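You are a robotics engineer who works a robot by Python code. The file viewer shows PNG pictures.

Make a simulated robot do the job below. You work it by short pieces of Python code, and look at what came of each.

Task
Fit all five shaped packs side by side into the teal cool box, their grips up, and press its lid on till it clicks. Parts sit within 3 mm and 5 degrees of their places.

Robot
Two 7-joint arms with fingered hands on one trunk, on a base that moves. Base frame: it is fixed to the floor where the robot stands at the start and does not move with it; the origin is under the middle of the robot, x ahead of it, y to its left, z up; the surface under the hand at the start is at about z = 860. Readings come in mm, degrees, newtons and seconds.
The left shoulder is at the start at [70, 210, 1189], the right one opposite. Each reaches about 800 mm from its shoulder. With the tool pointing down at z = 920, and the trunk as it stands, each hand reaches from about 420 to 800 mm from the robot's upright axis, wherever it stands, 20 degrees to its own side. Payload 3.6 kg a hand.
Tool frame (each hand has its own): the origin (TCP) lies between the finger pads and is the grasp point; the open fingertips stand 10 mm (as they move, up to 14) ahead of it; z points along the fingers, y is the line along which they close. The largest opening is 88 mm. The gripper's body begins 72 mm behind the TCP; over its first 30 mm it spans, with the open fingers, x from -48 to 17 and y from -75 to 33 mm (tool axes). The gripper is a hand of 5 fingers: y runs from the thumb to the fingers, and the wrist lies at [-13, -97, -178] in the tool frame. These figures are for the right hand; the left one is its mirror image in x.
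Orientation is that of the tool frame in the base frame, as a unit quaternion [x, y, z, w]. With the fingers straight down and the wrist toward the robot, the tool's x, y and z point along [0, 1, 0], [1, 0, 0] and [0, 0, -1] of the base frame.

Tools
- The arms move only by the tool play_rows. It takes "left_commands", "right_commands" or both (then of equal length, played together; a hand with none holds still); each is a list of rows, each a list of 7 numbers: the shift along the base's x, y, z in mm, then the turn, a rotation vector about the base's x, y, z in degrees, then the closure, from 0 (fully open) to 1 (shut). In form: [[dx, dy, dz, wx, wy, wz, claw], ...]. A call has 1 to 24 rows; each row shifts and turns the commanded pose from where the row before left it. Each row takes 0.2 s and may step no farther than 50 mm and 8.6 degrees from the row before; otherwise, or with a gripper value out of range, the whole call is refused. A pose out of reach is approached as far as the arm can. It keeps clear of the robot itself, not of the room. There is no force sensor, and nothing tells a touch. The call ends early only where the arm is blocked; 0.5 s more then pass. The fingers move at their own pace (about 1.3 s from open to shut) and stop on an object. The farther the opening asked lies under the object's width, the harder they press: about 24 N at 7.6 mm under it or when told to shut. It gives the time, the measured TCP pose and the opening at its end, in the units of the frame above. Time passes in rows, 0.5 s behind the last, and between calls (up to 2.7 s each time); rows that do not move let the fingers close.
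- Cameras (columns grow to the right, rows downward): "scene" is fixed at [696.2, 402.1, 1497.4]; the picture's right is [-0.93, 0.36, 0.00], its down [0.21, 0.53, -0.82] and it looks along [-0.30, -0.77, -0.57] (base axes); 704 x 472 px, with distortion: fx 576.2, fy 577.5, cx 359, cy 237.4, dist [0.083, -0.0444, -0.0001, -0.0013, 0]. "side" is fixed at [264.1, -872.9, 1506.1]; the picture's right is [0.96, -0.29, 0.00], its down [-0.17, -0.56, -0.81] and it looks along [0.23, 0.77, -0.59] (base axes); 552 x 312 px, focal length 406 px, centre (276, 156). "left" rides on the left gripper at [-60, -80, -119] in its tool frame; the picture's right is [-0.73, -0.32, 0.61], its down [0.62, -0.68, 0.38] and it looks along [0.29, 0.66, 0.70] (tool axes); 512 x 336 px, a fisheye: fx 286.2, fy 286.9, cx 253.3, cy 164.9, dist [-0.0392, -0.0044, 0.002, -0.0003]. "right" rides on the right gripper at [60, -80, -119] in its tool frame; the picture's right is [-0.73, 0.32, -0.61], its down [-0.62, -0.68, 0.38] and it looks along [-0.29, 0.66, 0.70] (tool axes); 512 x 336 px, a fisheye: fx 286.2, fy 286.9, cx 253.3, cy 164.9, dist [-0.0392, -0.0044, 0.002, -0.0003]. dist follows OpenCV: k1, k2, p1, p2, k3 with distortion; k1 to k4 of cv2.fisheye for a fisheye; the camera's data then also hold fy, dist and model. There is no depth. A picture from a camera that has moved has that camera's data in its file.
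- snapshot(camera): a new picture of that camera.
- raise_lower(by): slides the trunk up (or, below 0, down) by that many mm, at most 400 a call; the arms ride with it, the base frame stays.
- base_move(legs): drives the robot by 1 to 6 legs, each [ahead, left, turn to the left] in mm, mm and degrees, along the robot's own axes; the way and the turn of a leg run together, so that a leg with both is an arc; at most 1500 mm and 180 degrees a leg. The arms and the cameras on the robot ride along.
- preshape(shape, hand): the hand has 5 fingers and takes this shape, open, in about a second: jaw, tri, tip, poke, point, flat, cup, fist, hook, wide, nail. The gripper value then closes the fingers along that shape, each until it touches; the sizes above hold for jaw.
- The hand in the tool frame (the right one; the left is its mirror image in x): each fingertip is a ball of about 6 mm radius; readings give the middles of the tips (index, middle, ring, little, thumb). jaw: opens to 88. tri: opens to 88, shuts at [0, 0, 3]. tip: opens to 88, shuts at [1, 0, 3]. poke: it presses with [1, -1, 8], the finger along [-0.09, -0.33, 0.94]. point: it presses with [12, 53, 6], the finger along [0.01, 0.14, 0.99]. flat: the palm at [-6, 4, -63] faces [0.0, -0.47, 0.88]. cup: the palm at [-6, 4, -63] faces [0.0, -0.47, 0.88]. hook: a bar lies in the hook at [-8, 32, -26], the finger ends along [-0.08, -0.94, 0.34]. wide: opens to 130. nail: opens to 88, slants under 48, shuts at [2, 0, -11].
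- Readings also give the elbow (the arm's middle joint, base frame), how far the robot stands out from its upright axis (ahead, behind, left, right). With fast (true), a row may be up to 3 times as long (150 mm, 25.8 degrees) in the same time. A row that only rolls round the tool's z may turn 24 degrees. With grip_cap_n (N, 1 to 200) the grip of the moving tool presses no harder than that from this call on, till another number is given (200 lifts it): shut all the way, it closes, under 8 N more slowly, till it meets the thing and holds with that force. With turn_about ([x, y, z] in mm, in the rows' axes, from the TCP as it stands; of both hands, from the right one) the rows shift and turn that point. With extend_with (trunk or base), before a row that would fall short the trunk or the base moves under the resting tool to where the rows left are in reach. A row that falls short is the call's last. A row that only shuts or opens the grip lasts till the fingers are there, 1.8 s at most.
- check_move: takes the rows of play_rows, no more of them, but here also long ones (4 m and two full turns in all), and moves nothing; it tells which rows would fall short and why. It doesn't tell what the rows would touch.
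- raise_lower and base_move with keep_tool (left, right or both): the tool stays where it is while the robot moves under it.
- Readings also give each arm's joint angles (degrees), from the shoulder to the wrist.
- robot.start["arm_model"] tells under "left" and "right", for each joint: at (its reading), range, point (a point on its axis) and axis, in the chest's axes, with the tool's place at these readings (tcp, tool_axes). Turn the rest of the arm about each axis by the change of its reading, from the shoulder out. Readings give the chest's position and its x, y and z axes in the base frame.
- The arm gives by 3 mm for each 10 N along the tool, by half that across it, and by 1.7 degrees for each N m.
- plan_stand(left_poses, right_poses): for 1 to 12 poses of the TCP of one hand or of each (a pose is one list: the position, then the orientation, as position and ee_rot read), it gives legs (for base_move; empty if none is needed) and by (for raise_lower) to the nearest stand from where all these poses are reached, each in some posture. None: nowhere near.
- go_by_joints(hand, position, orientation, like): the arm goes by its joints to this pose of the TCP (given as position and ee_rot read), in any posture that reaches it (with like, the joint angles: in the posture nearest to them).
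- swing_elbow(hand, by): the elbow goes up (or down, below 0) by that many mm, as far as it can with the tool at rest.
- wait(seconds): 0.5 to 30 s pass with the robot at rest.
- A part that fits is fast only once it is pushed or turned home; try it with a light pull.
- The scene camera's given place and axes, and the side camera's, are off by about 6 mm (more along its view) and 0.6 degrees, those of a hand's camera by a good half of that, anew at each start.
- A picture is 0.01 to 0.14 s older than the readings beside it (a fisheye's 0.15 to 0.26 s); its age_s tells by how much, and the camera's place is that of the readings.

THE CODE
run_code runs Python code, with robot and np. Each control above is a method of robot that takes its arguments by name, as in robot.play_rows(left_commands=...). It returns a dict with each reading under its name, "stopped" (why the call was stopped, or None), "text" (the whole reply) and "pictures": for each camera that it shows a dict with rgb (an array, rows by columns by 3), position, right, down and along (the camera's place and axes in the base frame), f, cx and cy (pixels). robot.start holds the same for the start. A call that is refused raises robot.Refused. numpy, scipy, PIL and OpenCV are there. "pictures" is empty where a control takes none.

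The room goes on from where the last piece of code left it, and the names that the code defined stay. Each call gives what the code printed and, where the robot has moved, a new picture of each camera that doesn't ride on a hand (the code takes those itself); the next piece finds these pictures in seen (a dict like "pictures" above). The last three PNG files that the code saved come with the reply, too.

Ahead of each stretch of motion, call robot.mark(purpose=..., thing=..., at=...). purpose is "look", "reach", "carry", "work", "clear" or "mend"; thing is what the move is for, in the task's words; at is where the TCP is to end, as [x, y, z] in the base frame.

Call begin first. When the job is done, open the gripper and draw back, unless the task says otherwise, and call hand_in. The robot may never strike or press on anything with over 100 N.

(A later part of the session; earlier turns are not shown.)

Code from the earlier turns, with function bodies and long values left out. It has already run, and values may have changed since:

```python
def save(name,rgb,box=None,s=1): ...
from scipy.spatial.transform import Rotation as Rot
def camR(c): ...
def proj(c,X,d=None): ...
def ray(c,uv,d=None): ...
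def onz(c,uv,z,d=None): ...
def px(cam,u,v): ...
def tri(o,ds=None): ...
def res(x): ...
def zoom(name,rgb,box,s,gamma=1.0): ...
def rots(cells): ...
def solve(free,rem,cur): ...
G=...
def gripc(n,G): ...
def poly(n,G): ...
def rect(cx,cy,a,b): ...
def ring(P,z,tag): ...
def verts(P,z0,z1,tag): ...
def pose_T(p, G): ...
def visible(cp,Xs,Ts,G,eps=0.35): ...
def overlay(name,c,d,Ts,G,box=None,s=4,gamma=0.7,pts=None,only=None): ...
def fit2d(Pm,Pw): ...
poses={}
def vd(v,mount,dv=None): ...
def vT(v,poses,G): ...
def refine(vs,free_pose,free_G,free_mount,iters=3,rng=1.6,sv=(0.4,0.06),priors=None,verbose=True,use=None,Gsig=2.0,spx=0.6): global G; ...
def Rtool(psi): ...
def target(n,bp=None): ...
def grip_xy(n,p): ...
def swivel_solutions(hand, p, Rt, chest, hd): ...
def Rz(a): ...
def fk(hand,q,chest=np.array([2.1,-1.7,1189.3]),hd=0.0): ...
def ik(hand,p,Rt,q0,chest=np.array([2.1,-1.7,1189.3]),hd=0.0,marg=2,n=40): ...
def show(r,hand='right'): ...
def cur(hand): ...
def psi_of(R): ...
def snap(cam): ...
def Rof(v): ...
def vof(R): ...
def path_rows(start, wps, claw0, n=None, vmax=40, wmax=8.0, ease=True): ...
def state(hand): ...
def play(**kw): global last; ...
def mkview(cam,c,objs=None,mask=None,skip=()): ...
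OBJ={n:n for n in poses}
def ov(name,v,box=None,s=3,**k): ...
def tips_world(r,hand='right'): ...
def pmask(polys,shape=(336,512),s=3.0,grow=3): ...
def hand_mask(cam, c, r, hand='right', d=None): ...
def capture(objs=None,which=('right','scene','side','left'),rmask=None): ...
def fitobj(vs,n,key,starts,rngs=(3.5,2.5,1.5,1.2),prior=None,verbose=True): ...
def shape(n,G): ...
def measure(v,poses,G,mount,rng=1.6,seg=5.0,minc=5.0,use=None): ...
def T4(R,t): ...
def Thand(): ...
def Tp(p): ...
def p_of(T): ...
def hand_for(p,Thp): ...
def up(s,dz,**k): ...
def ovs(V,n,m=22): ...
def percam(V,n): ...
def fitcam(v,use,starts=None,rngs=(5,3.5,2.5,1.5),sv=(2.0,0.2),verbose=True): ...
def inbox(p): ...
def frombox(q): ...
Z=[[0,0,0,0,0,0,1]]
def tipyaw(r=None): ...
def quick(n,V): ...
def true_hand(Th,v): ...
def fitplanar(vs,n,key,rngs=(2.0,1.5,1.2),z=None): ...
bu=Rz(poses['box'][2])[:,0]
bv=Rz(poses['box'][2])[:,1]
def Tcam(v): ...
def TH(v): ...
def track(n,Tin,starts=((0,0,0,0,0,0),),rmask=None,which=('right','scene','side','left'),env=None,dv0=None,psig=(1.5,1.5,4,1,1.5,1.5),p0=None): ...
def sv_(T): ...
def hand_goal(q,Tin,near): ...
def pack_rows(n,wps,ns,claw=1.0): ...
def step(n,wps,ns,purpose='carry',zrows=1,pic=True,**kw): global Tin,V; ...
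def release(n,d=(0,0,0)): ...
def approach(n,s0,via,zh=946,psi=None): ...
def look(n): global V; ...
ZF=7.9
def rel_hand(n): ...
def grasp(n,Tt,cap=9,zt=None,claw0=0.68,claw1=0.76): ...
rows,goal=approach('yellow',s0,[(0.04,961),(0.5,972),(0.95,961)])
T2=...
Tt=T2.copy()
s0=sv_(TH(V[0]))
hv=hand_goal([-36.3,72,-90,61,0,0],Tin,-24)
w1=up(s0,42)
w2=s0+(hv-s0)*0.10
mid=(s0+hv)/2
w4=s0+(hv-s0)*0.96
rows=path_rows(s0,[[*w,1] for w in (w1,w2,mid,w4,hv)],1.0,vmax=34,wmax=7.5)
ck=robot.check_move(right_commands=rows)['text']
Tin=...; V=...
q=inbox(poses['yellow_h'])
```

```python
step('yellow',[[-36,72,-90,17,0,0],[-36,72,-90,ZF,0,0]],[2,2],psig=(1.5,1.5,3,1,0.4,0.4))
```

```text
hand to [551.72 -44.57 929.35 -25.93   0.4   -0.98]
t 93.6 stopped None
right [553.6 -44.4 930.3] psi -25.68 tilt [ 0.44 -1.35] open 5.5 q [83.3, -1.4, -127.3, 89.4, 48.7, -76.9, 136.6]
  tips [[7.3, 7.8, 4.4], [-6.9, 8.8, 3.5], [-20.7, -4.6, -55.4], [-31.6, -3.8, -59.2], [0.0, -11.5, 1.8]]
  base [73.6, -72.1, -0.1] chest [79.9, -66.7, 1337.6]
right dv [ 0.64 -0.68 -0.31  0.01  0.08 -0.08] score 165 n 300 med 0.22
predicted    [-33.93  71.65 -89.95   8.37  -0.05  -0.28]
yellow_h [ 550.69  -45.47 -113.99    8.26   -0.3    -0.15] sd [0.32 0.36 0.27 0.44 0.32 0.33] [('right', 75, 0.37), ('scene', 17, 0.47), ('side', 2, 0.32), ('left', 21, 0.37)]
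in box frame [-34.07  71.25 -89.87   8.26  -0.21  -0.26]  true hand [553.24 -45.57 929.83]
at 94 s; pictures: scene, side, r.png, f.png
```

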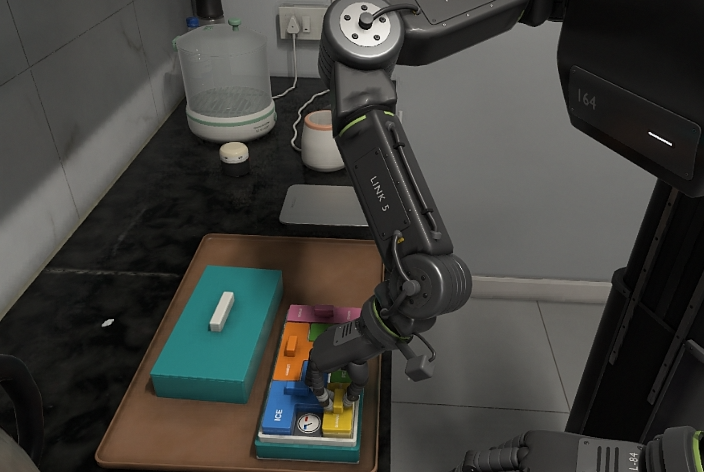

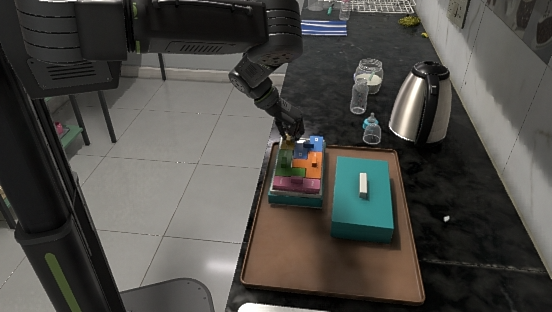

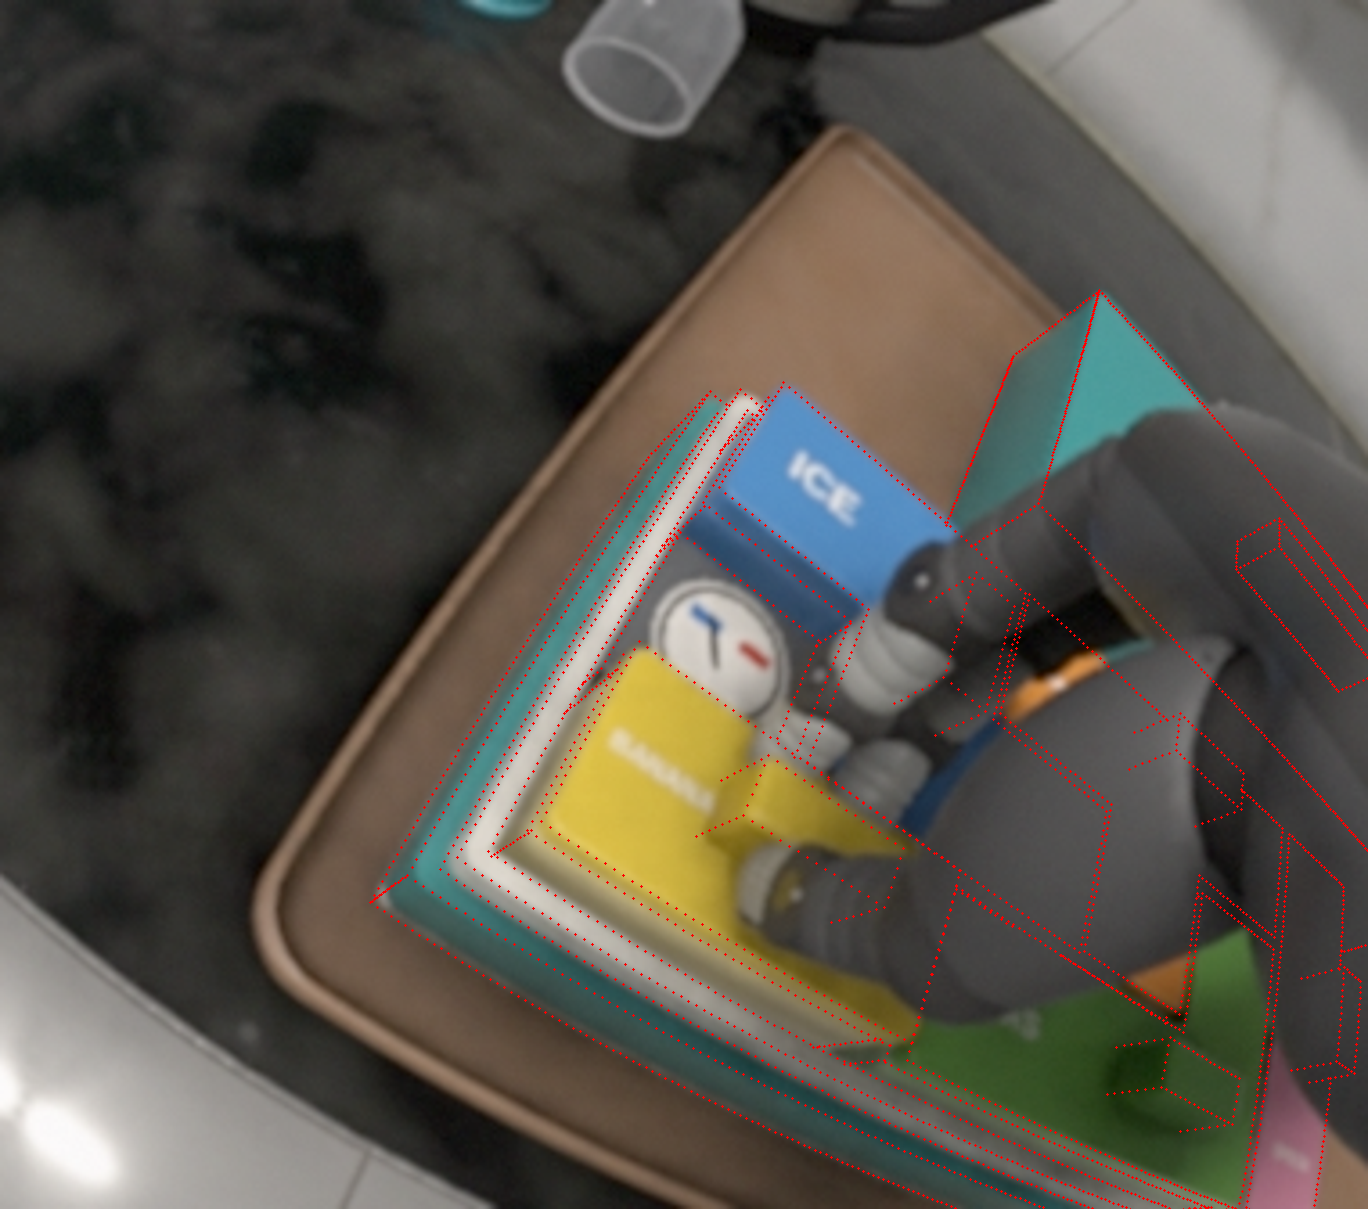

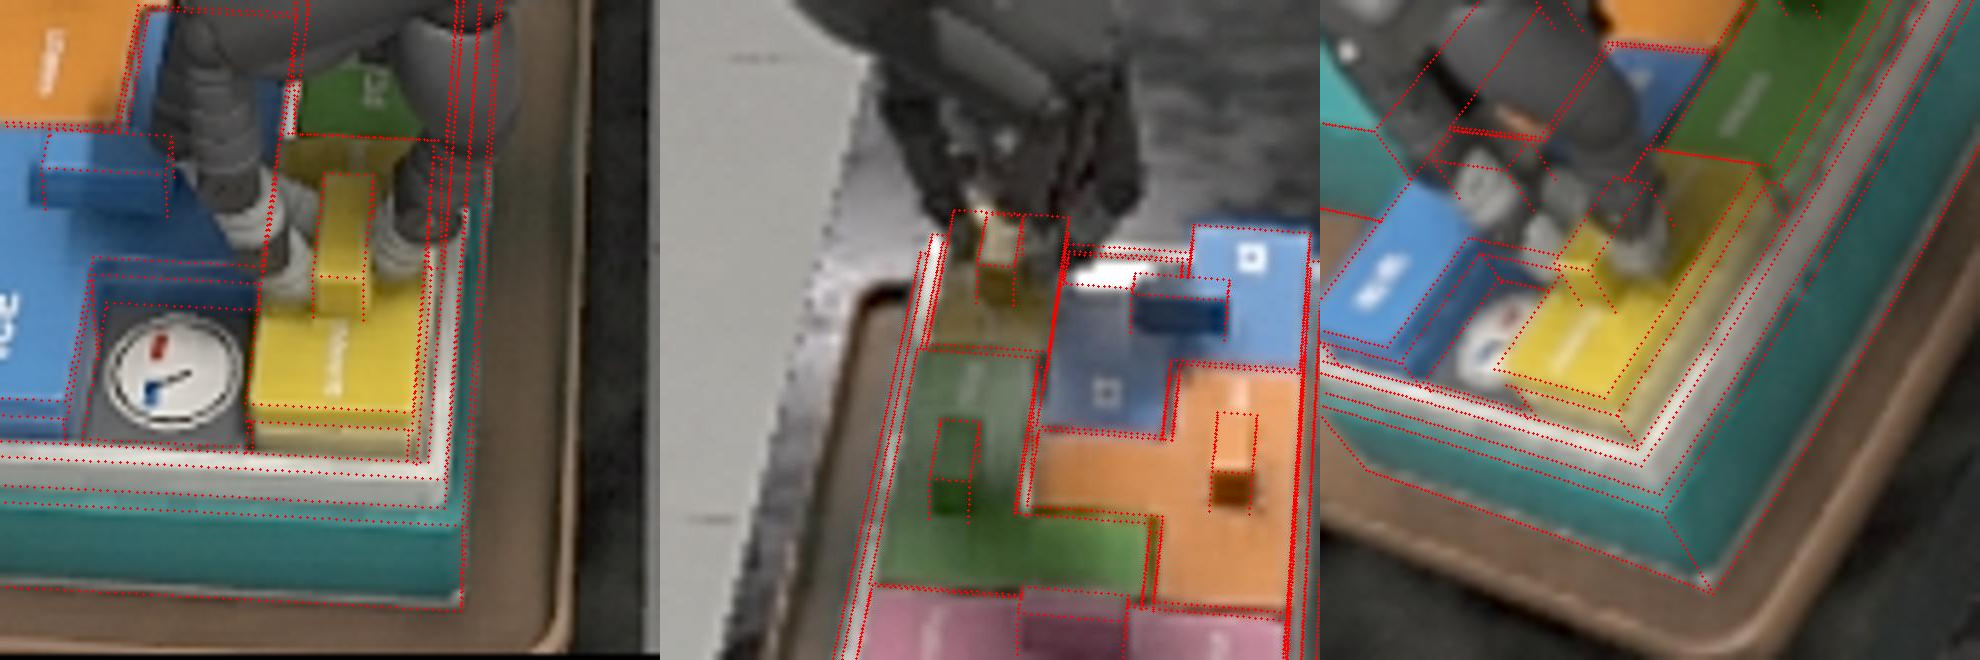

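```python
d=-1.4*bu+0.5*bv+[0,0,-0.5];s0=sv_(TH(V[0]));s0[:3]+=d+[0,0,10]
play(right_commands=release('yellow',d))
poses['yellow_in']=frombox(np.array([-35.6,71.8,-90,7.7,0,0]));OBJ['yellow']='yellow_in'
g=poses['lid'];goal=np.array([g[0],g[1],950,g[2],0,0]);wps=[]
for f,z in [(0.05,961),(0.5,972),(0.95,963)]:
    w=s0+(goal-s0)*f;w[2]=z;wps.append([*w,0.64])
rows=path_rows(s0,wps+[[*goal,0.63]],0.70,vmax=42,wmax=8.2)+[[0,0,0,0,0,0,0.63]]
ck=robot.check_move(right_commands=rows)['text'];print(len(rows),ck)
if ck.startswith('every row'):
    robot.mark(purpose='reach',thing='lid',at=[float(x) for x in goal[:3]])
    play(right_commands=rows)
    Tt=look('lid');T2=rel_hand('lid')
```

```text
t 95.7 stopped None
right [553.2 -42.1 937.9] psi -25.84 tilt [ 0.44 -1.35] open 25.2 q [84.1, -0.9, -126.5, 90.9, 49.2, -77.9, 136.5]
  tips [[6.8, 19.7, 3.6], [-7.5, 19.2, 3.7], [-21.2, -4.4, -46.7], [-31.4, -7.2, -51.2], [0.3, -19.8, 3.2]]
  base [73.6, -72.1, -0.1] chest [80.0, -66.9, 1337.6]
9 every row is in reach
right fingertips at the last pose, as now bent (base frame): [[676.0, -263.0, 946.0], [669.0, -276.0, 945.0], [641.0, -277.0, 996.0], [635.0, -285.0, 1001.0], [638.0, -251.0, 946.0]]
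t 97.9 stopped None
right [ 654.5 -260.4  947.9] psi -26.56 tilt [ 0.41 -0.01] open 31.1 q [83.8, 31.9, -122.0, 88.8, 40.8, -60.5, 111.1]
  tips [[6.5, 21.9, 3.2], [-8.2, 22.0, 4.1], [-21.2, -4.4, -46.7], [-31.4, -7.2, -51.2], [-0.1, -22.5, 3.2]]
  base [73.6, -72.1, -0.1] chest [79.9, -67.9, 1344.0]
right dv [-0.99  0.44  1.57  0.05  0.21  0.22] score 111 n 249 med 0.39
orange_in [ 579.37 -155.21 -114.23    7.46   -0.     -0.01] sd [0.22 0.34 0.38 0.32 0.05 0.05] [('right', 15, 0.96), ('scene', 34, 0.11), ('side', 12, 0.15), ('left', 22, 0.22)]
    orange in box [ 36.95 -17.18 -90.1    7.46  -0.    -0.01]
pink_in [ 515.92 -207.21  -24.52    7.82   -0.     -0.  ] sd [0.44 0.49 0.45 0.37 0.05 0.05] [('scene', 34, 0.17), ('side', 16, 0.06), ('left', 19, 0.16)]
    pink in box [  0.31 -90.57  -0.4    7.82  -0.    -0.  ]
green_in [ 510.68 -127.96 -113.34    7.61   -0.01   -0.  ] sd [0.26 0.54 0.46 0.4  0.05 0.05] [('scene', 32, 0.32), ('side', 12, 0.4), ('left', 33, 0.16)]
    green in box [-36.87 -20.39 -89.21   7.61  -0.    -0.  ]
blue_in [591.7  -82.37 -24.23   7.76  -0.04   0.01] sd [0.25 0.45 0.43 0.41 0.05 0.05] [('scene', 33, 0.28), ('side', 9, 0.39), ('left', 25, 0.12)]
    blue in box [18.44 54.33 -0.1   7.76 -0.04 -0.  ]
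yellow_in [ 549.77  -44.44 -114.08    7.65    0.     -0.  ] sd [0.21 0.4  0.65 0.4  0.05 0.05] [('scene', 29, 0.13), ('side', 7, 0.16), ('left', 30, 0.2)]
    yellow in box [-35.33  71.81 -89.96   7.65   0.    -0.  ]
true hand [ 654.52 -260.02  950.93  -26.48    0.21    0.17]
right dv [-1.2   0.61  1.43  0.01  0.13  0.17] score 104 n 163 med 0.26
by lid [ 654.4  -259.97  950.91  -26.53    0.17    0.08] reading [ 654.5  -260.4   947.9   -26.56    0.41   -0.01]
at 98 s; pictures: scene, side, r.png, s.png
```

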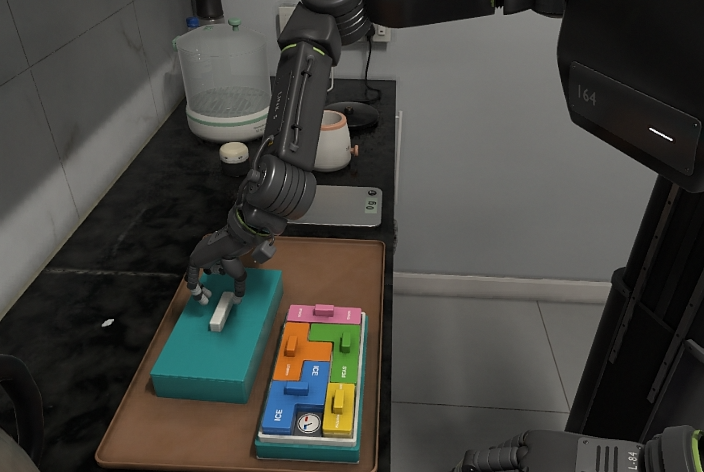

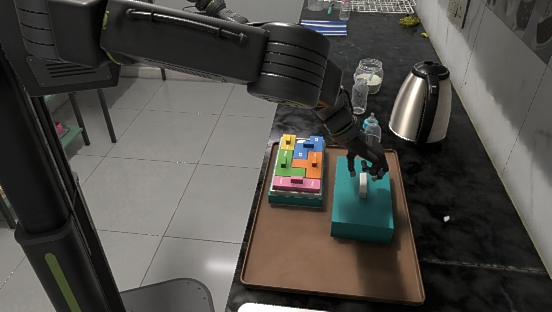

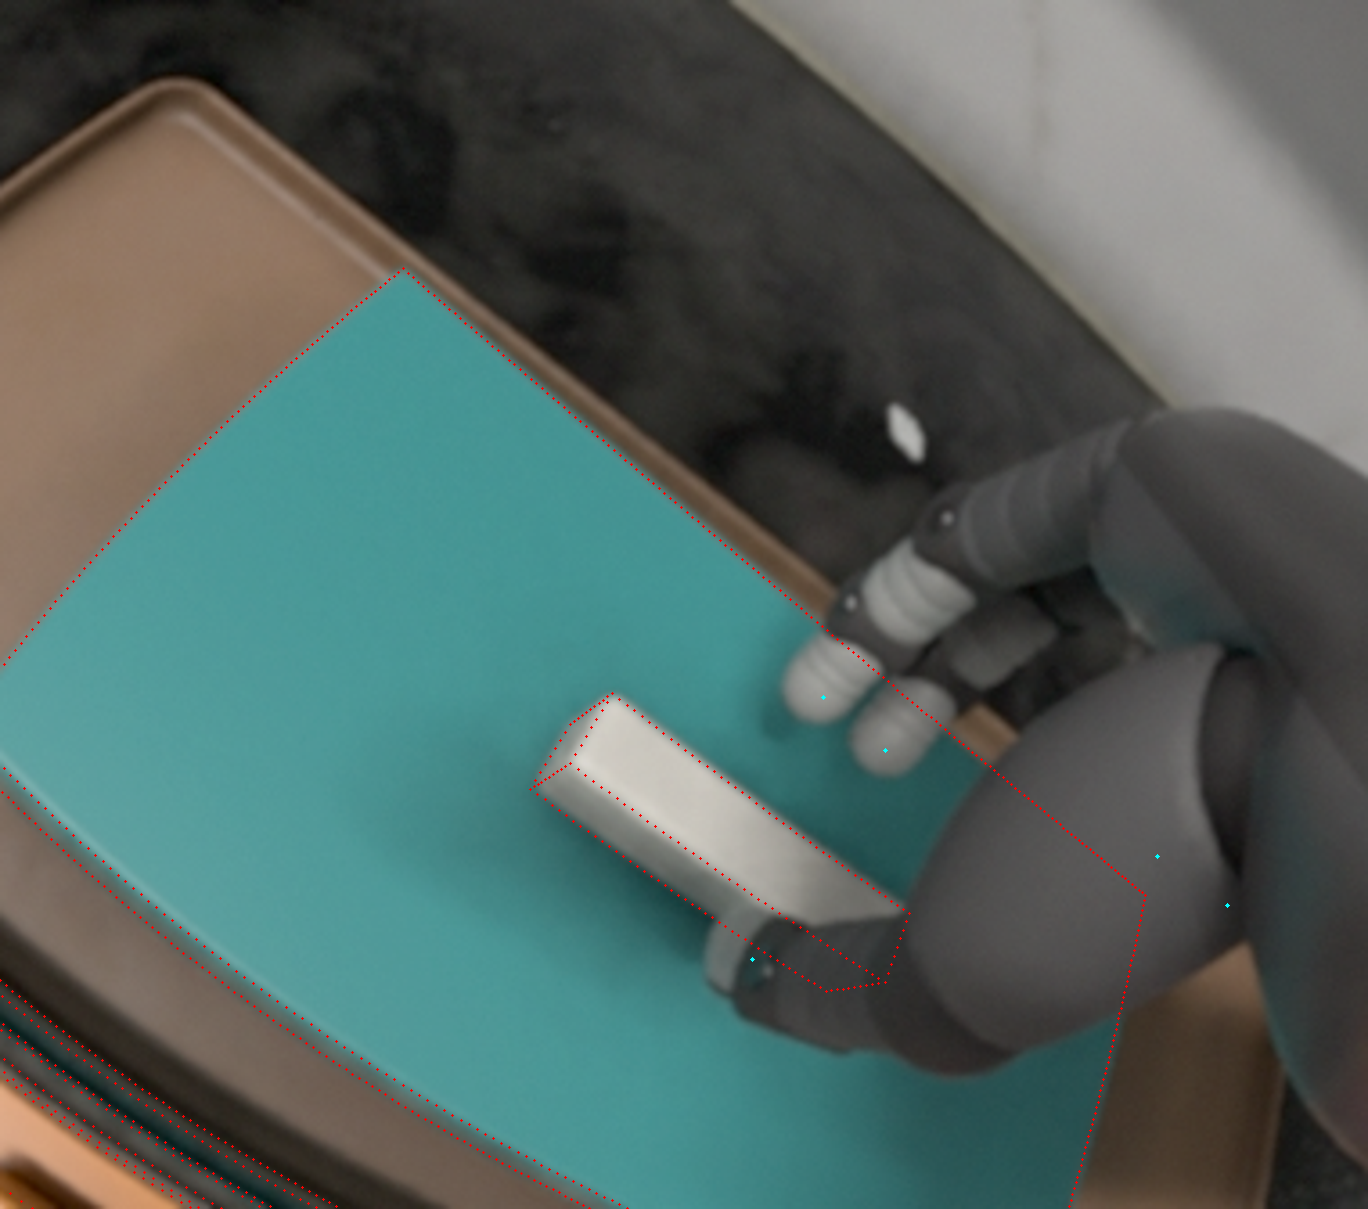

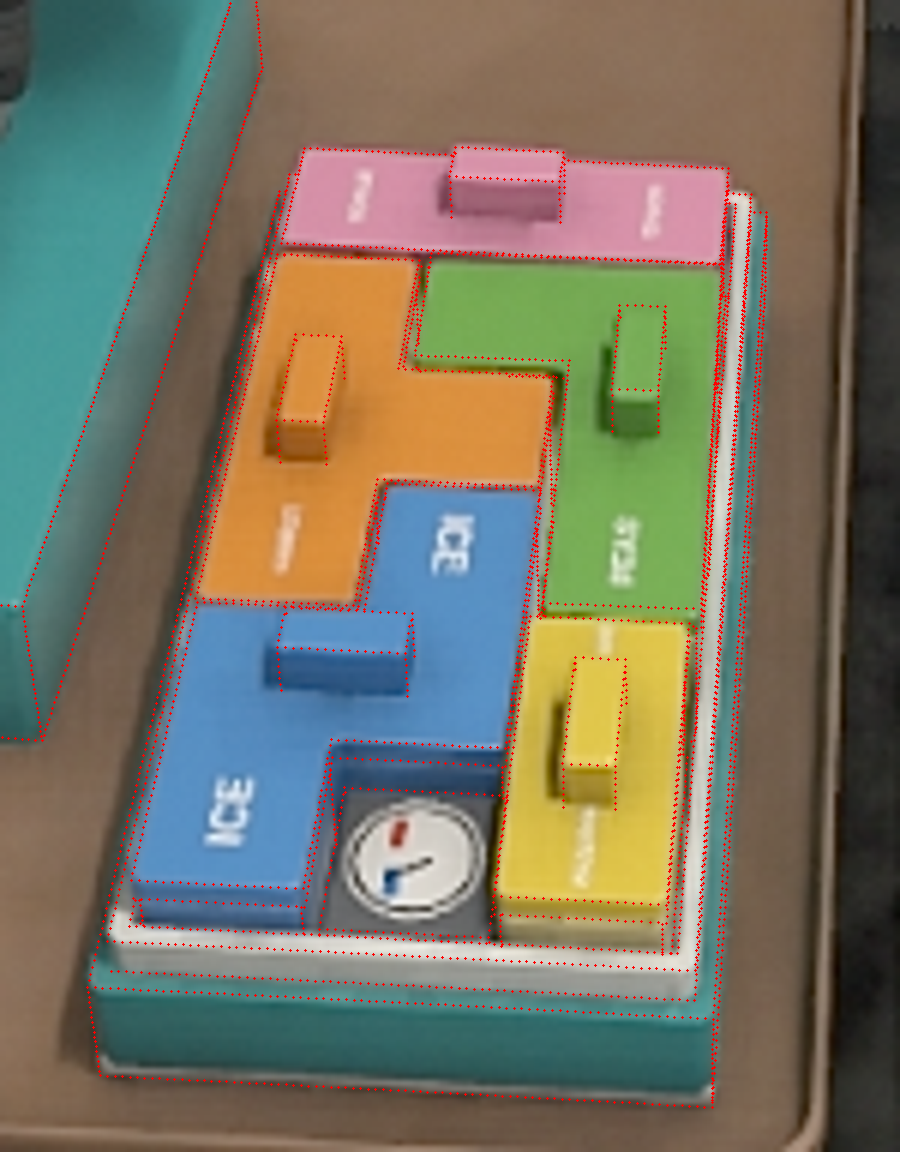

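```python
poses['green_in']=frombox(np.array([-36.55,-18.1,-89.85,7.4,0,0]))
Vfull=V
Tt=T2.copy();Tt[2,3]=0.55*T2[2,3]+0.45*(0.5*cur('right')[0][2]+0.5*goal[2]+0.4);print(Tt[:3,3])
grasp('lid',Tt,cap=10,zt=923.0,claw0=0.63,claw1=0.71)
V,Tin=track('lid',np.eye(4),dv0=V[0]['dv'],p0=np.r_[poses['lid'],0,0,0],starts=[(0,0,a,0,0,0) for a in(-2,0,2)],psig=(3,3,8,1,1,1));print(poses['lid']);ovs(V,'lid',10)
```

```text
[ 654.4  -259.97  950.21]
t 100.7 stopped None
right [ 655.9 -264.   921.2] psi -26.40 tilt [ 0.44 -0.27] open 10.4 q [79.9, 30.7, -121.8, 84.8, 38.2, -58.3, 112.2]
  tips [[6.6, 11.1, 3.3], [-7.3, 11.8, 3.0], [-21.0, -6.3, -51.8], [-30.1, -5.6, -57.2], [-0.2, -11.8, 3.8]]
  base [73.6, -72.1, -0.1] chest [80.1, -67.9, 1344.0]
tipyaw 2.882963452539545
right dv [ 1.06 -0.49 -0.56 -0.   -0.01 -0.01] score 21 n 46 med 0.12
predicted    [149.73 -84.19  -2.56   0.     0.     0.  ]
lid_h [ 655.12 -261.59  -26.73   -1.17    0.36   -0.15] sd [0.14 0.08 0.08 0.2  0.13 0.12] [('right', 120, 0.23), ('scene', 102, 0.33), ('side', 27, 0.4), ('left', 34, 0.17)]
in box frame [149.58 -83.31  -2.6   -1.17   0.39   0.01]  true hand [ 655.52 -263.79  920.67]
[ 654.9  -262.46  -26.69]
at 101 s; pictures: scene, side, r.png, f.png
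```

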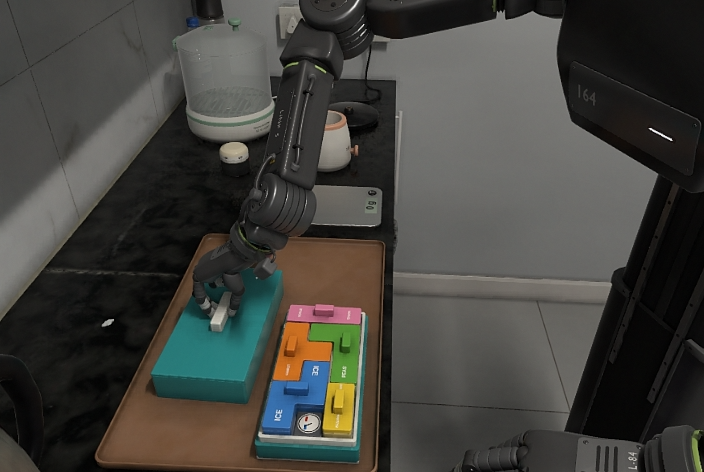

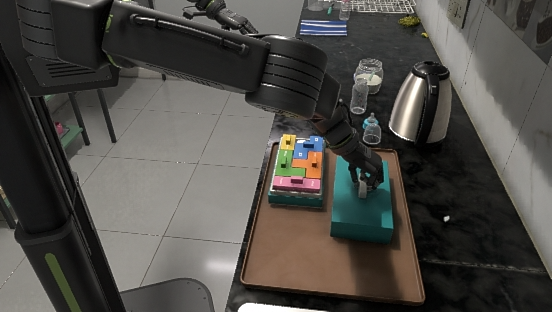

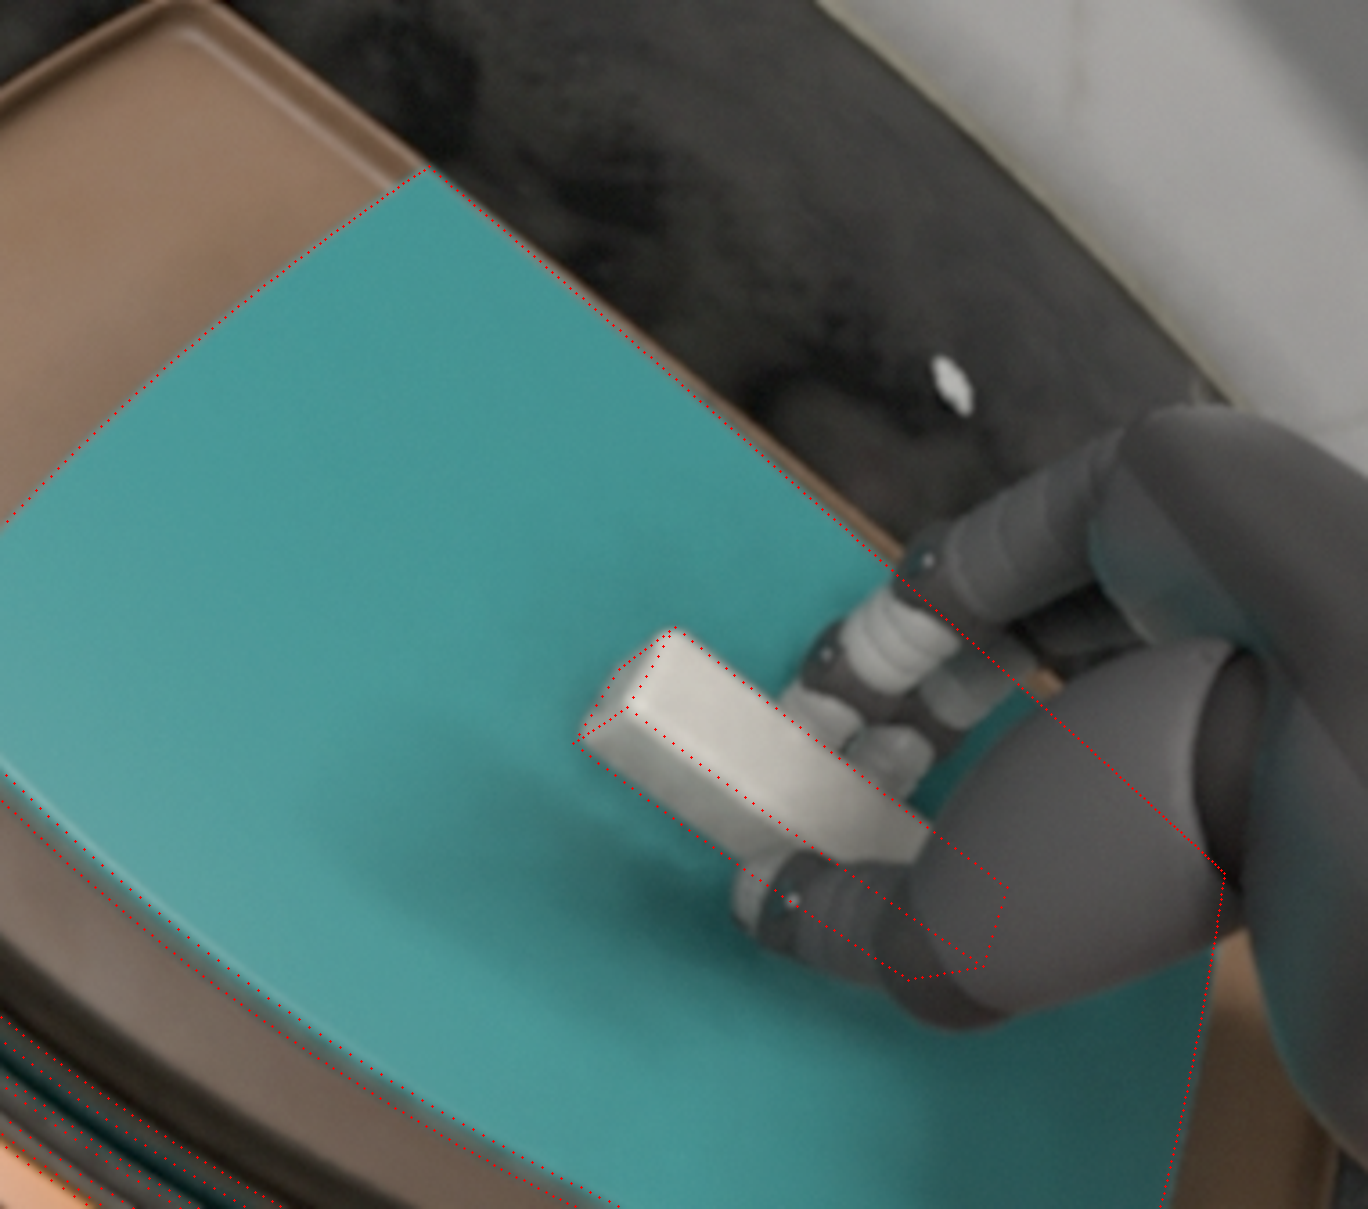

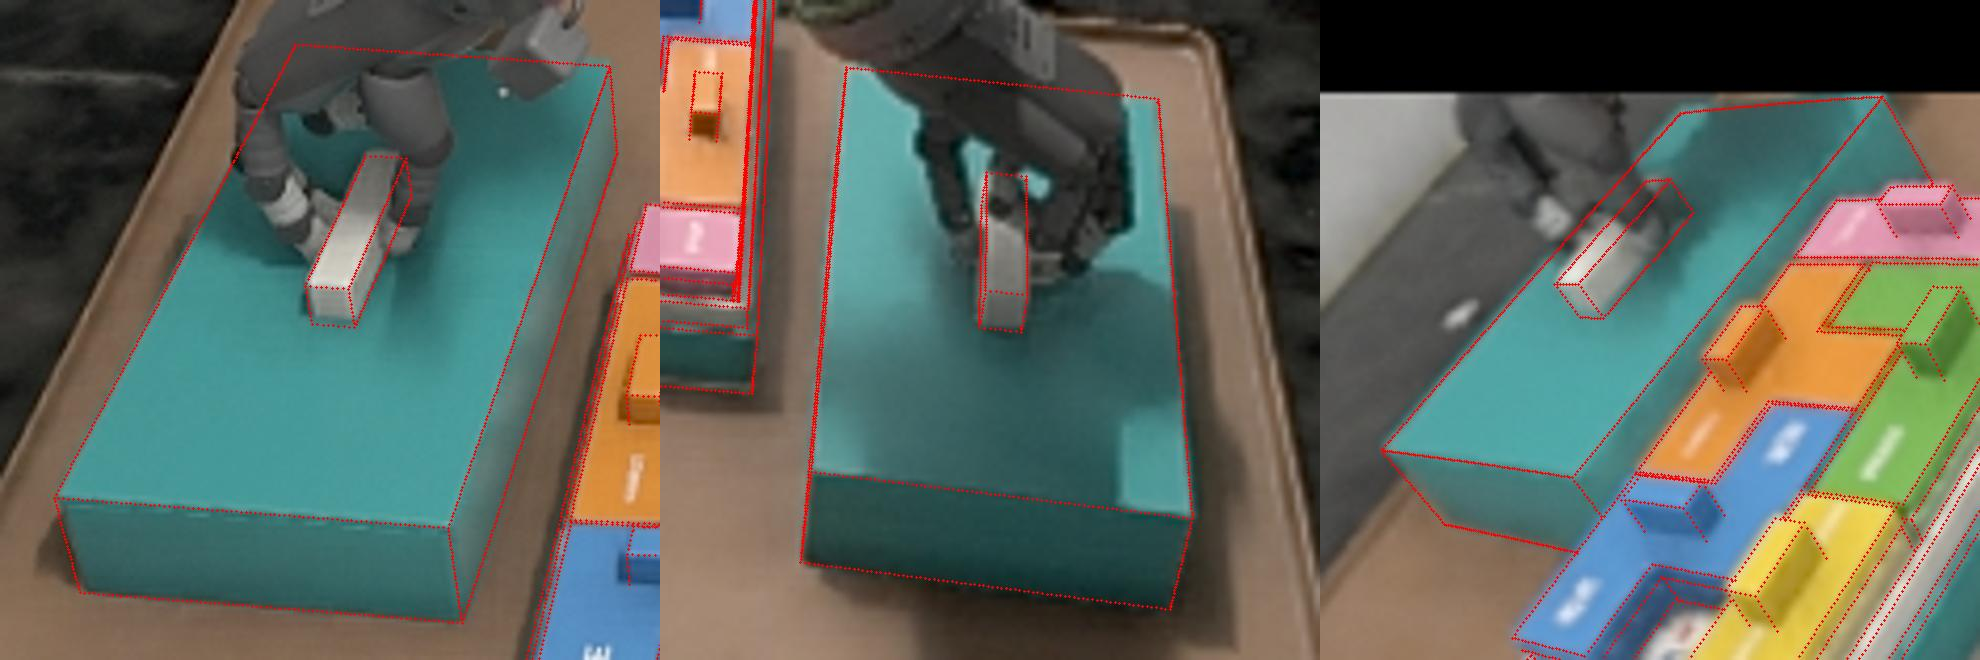

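```python
lid0=poses['lid'].copy();poses['lid_c']=np.r_[lid0,0,0,0]
vv=[dict(v,objs=dict(v['objs'],lid='lid_c')) for v in Vfull[1:]]
fitobj(vv,'lid','lid_c',[poses['lid_c']],rngs=(2,1.5,1.2))
def track_lid(p0,rngs=(4,2.5,1.5,1.2),starts=((0,0,0,0,0,0),),psig=(4,4,4,3,3,3),box=False):
    global V
    poses['lid_h']=np.array(p0,float);O=dict(OBJ);O['lid']='lid_h'
    V=capture(O)
    fitcam(V[3],['box','pink','green','yellow','blue'],starts=[Vfull[3]['dv']],rngs=(1.5,1.2),sv=(0.5,0.06),verbose=False) if False else None
    V[3]['dv']=lastleft(V[3])
    fitobj(V[1:],'lid','lid_h',[np.array(p0)+s for s in starts],rngs=rngs,prior=(np.array(p0,float),np.array(psig,float)),verbose=False)
    print('lid in box frame',inbox(poses['lid_h']))
def lastleft(v):
    # the left hand stands still: keep the camera pose found before
    T=Tcam(Vfull[3]);v0=dict(v,dv=np.zeros(6));T0=Tcam(v0)
    return np.r_[T[:3,3]-T0[:3,3],np.degrees(Rot.from_matrix(T[:3,:3]@T0[:3,:3].T).as_rotvec())]
Tin=np.linalg.inv(Thand())@Tp([655.1,-262.0,-26.7,0,0,0])
s0=state('right');hv=hand_goal([0,0,0,64,0,0],Tin,-24);print(s0,hv)
w1=up(s0,48);w2=s0+(hv-s0)*0.10;w2[2]=1000;mid=(s0+hv)/2;mid[2]=1008;w4=s0+(hv-s0)*0.96;w4[2]=1002;w4[3:]=hv[3:]
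rows=path_rows(s0,[[*w,1] for w in (w1,w2,mid,w4,hv)],1.0,vmax=26,wmax=7.5)
ck=robot.check_move(right_commands=rows)['text'];print(len(rows),ck)
if ck.startswith('every row'):
    robot.mark(purpose='carry',thing='lid',at=[float(x) for x in hv[:3]])
    play(right_commands=(rows+Z*2)[:24]);print('tipyaw',tipyaw())
    track_lid(p_of(Thand()@Tin),starts=[np.array([0,0,a,0,b,c]) for a in(-3,0,3) for b,c in((0,0),(2,-1),(-2,1))],rngs=(5,3.5,2.5,1.5,1.2));percam(V[1:],'lid');ovs(V,'lid',14)
```

```text
[ 655.69 -261.39  -26.57   -0.3     0.38   -0.27] score 140.4
lid_c [ 655.69 -261.39  -26.57   -0.3     0.38   -0.27] sd [0.28 0.56 0.14 0.25 0.24 0.2 ] [('scene', 118, 0.24), ('side', 31, 0.14), ('left', 48, 0.17)]
[ 655.9  -264.    921.2   -26.4     0.44   -0.27] [ 553.55 -126.38  985.2   -23.83    0.45   -0.25]
11 every row is in reach
right fingertips at the last pose, as now bent (base frame): [[566.0, -123.0, 982.0], [562.0, -136.0, 983.0], [539.0, -142.0, 1038.0], [535.0, -150.0, 1043.0], [543.0, -120.0, 983.0]]
t 103.5 stopped None
right [ 554.7 -126.   988.8] psi -24.50 tilt [ 0.28 -0.23] open 10.5 q [95.8, 12.5, -130.9, 107.9, 49.4, -74.1, 136.6]
  tips [[7.5, 12.7, 3.8], [-7.3, 11.8, 3.0], [-20.4, -2.7, -56.0], [-30.1, -4.0, -60.1], [1.0, -11.3, 2.0]]
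  base [73.6, -72.1, -0.1] chest [80.5, -67.0, 1341.8]
tipyaw -3.47991750426971
lid_h [ 553.12 -122.97  -25.33   65.27    0.88    0.25] sd [0.24 0.33 0.14 0.21 0.15 0.17] [('scene', 97, 0.17), ('side', 41, 0.29), ('left', 85, 0.21)]
lid in box frame [-0.18  1.51 -1.21 65.27  0.7   0.59]
scene 0.03 lid_h [ 553.36 -122.27  -25.37   65.05    1.22    0.13] sd [0.4  0.84 0.2  1.04 0.3  0.36] [('scene', 97, 0.14)]
side 0.04 lid_h [ 552.74 -124.13  -25.6    64.69    0.41    0.4 ] sd [0.99 1.65 0.42 1.28 0.77 0.82] [('side', 42, 0.25)]
left 0.18 lid_h [ 552.17 -122.83  -25.29   66.06    0.82    0.26] sd [0.68 0.83 0.3  0.63 0.25 0.21] [('left', 85, 0.08)]
at 103 s; pictures: scene, side, r.png, f.png
```

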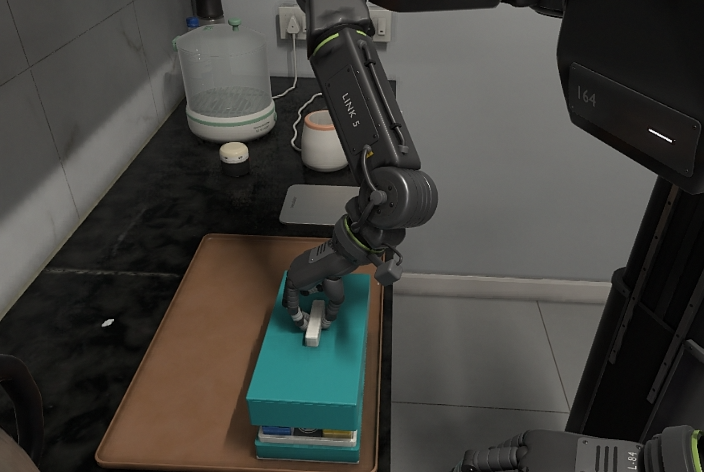

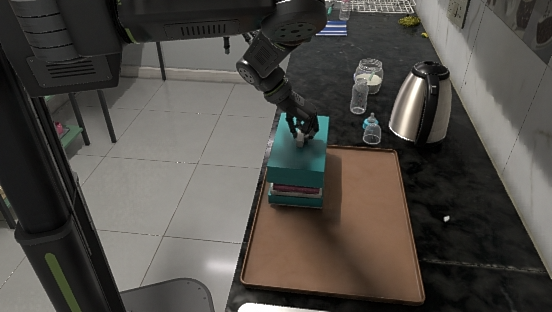

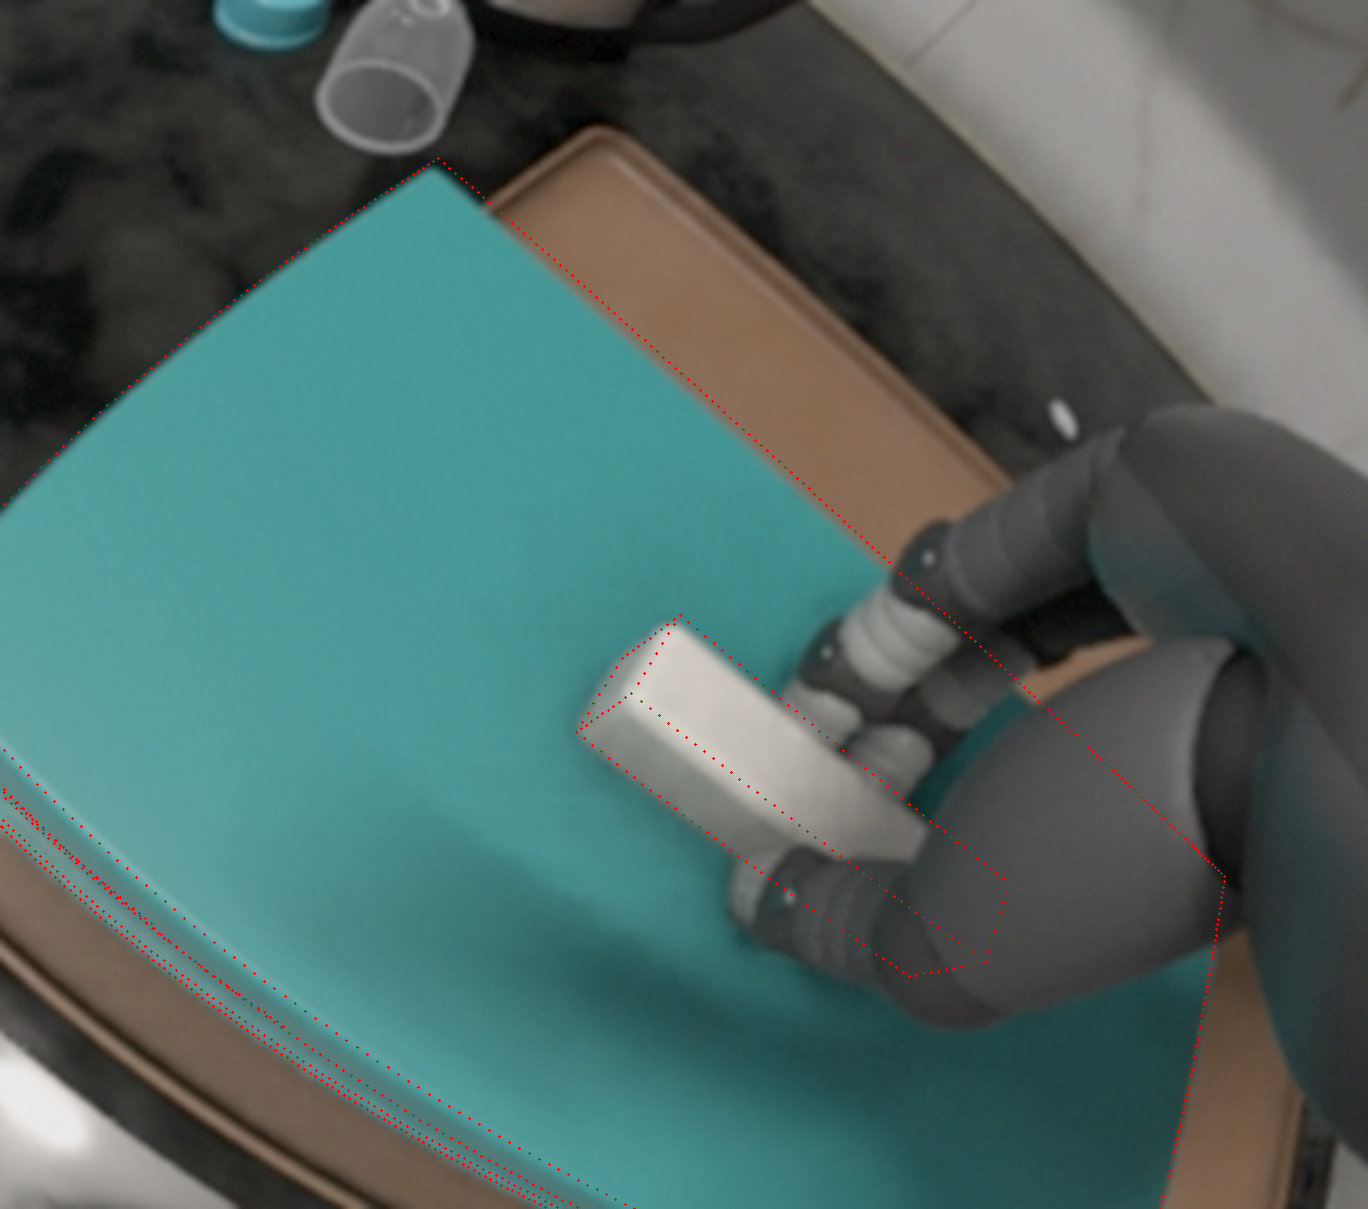

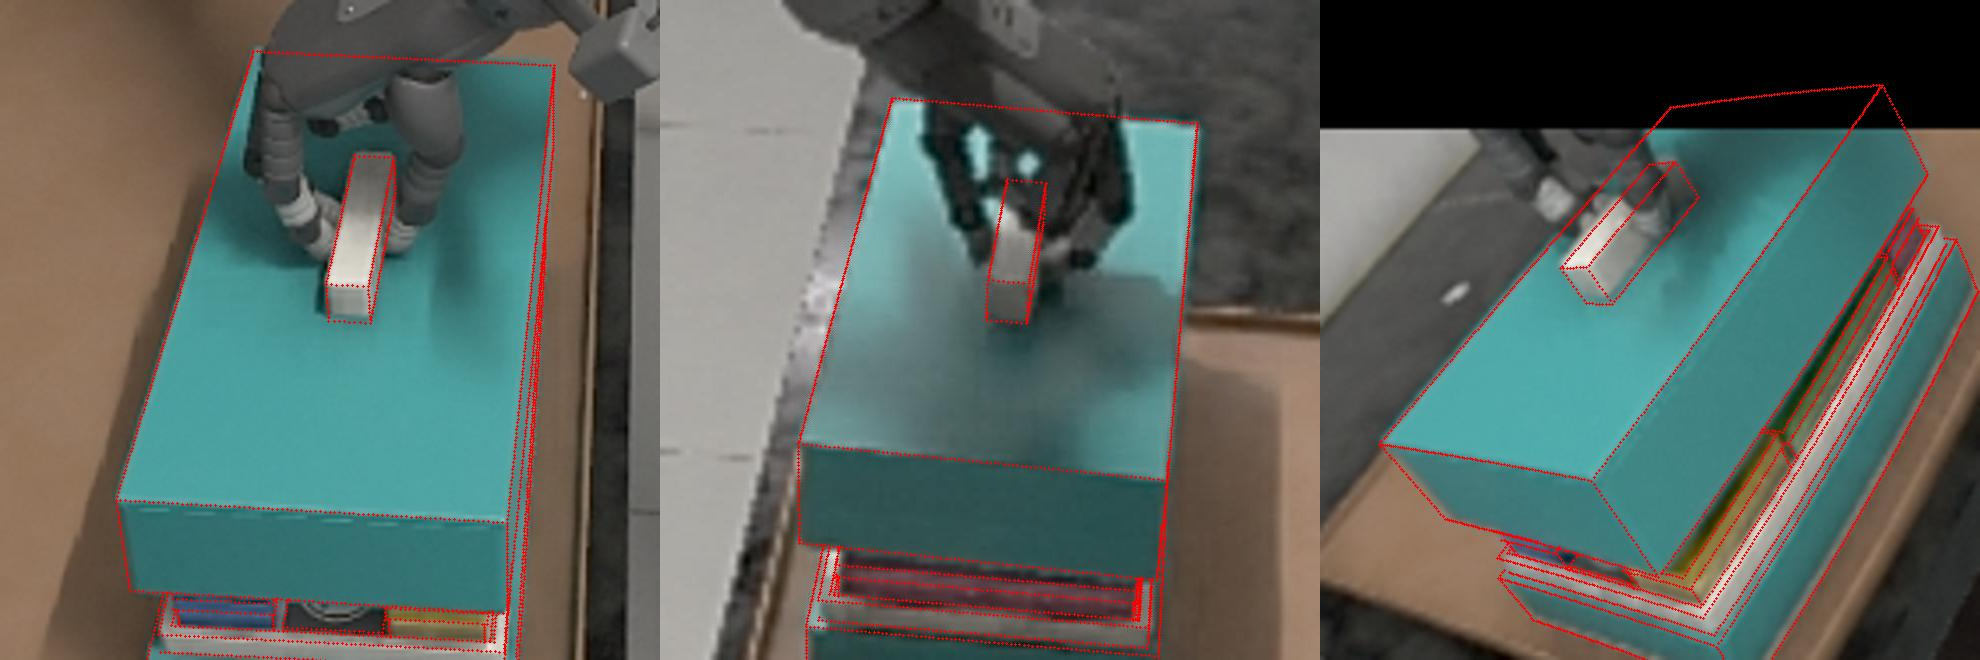

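```python
print(G)
print(state('right'), poses['lid_h'], inbox(poses['lid_h']))
```

```text
{'pitch': np.float64(36.04328493263723), 'gap': np.float64(0.9195979510915837), 'H': np.float64(43.20789595678528), 'gl': np.float64(26.686797798048946), 'gw': np.float64(10.527581777300545), 'gh': np.float64(13.34843791726431), 'bi_u': np.float64(54.8381517112342), 'bi_v': np.float64(108.57804177344491), 'rim': np.float64(3.6837093177062457), 'wall': np.float64(7.588170334101689), 'bH': np.float64(38.19193275853581), 'ledge': np.float64(28.750247706889727), 'floor': np.float64(6.265782551556656), 'th': np.float64(38.0506212746938), 'thw': np.float64(16.98591534721865), 'lu': np.float64(62.27564105166061), 'lv': np.float64(116.07703407014023), 'lH': np.float64(43.96817181780426), 'hl': np.float64(33.87655792817411), 'hw': np.float64(7.343448863067451), 'hh': np.float64(17.494735520126877), 'g_green_x': 10.8, 'g_green_y': 0.3, 'g_orange_y': np.float64(0.23408979349217945), 'z0': np.float64(865.4235771100317), 'gapb': np.float64(1.1660941887558431), 'gapv': np.float64(1.8784246089433108), 'cap': np.float64(5.623838250596194), 'zb': 0.0}
[ 554.7  -126.    988.8   -24.5     0.28   -0.23] [ 553.12 -122.97  -25.33   65.27    0.88    0.25] [-0.18  1.51 -1.21 65.27  0.7   0.59]
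at 103 s; pictures: none, as the robot has not moved
```

```python
pl=poses['lid_h'].copy()
pl[0]-=0.4; pl[1]-=0.55; pl[4]-=0.2; pl[5]+=0.13   # half of the measured camera bias
Tin=np.linalg.inv(Thand())@Tp(pl)
goal=hand_goal([0,0,0,45,0,0],Tin,-24)
print(goal)
rows=path_rows(state('right'),[[*goal,1]],1.0,n=3)
print(rows)
print(robot.check_move(right_commands=rows+[[0,0,-25,0,0,0,1]])['text'][:600])
robot.mark(purpose='carry',thing='lid',at=[float(x) for x in goal[:3]])
play(right_commands=rows+Z)
track_lid(p_of(Thand()@Tin))
percam(V[1:],'lid')
ovs(V,'lid',14)
```

```text
[ 554.3  -126.17  968.57  -23.29   -0.38   -0.62]
[[-0.109, -0.047, -5.469, -0.182, -0.106, 0.326, 1.0], [-0.217, -0.094, -10.937, -0.366, -0.209, 0.653, 1.0], [-0.076, -0.033, -3.828, -0.128, -0.072, 0.228, 1.0]]
every row is in reach
right fingertips at the last pose, as now bent (base frame): [[567.0, -124.0, 937.0], [561.0, -136.0, 938.0], [541.0, -143.0, 996.0], [537.0, -152.0, 1001.0], [542.0, -120.0, 939.0]]
t 104.5 stopped None
right [ 552.5 -125.5  966.3] psi -23.00 tilt [-0.54 -0.63] open 10.6 q [92.9, 11.4, -132.3, 105.8, 46.4, -73.8, 136.8]
  tips [[7.5, 12.7, 3.8], [-7.3, 11.8, 3.0], [-20.4, -2.7, -56.0], [-30.1, -4.0, -60.1], [1.0, -11.3, 2.0]]
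  base [73.6, -72.1, -0.1] chest [80.8, -66.3, 1342.6]
lid_h [ 552.37 -123.4   -24.09   43.86    0.27   -0.18] sd [0.27 0.41 0.15 0.28 0.18 0.21] [('scene', 61, 0.16), ('side', 43, 0.34), ('left', 87, 0.41)]
lid in box frame [-0.69  0.81  0.04 43.86  0.32 -0.05]
scene 0.02 lid_h [ 553.41 -122.07  -23.76   43.53    0.81   -0.92] sd [0.52 0.98 0.29 1.29 0.31 0.47] [('scene', 61, 0.1)]
side 0.04 lid_h [ 552.56 -124.23  -24.13   43.09   -0.43   -0.03] sd [0.96 1.7  0.34 1.33 0.77 0.87] [('side', 45, 0.26)]
left 0.17 lid_h [ 551.11 -123.12  -24.05   45.06    0.16   -0.11] sd [0.65 0.81 0.26 0.7  0.26 0.23] [('left', 87, 0.24)]
at 104 s; pictures: scene, side, r.png, f.png
```

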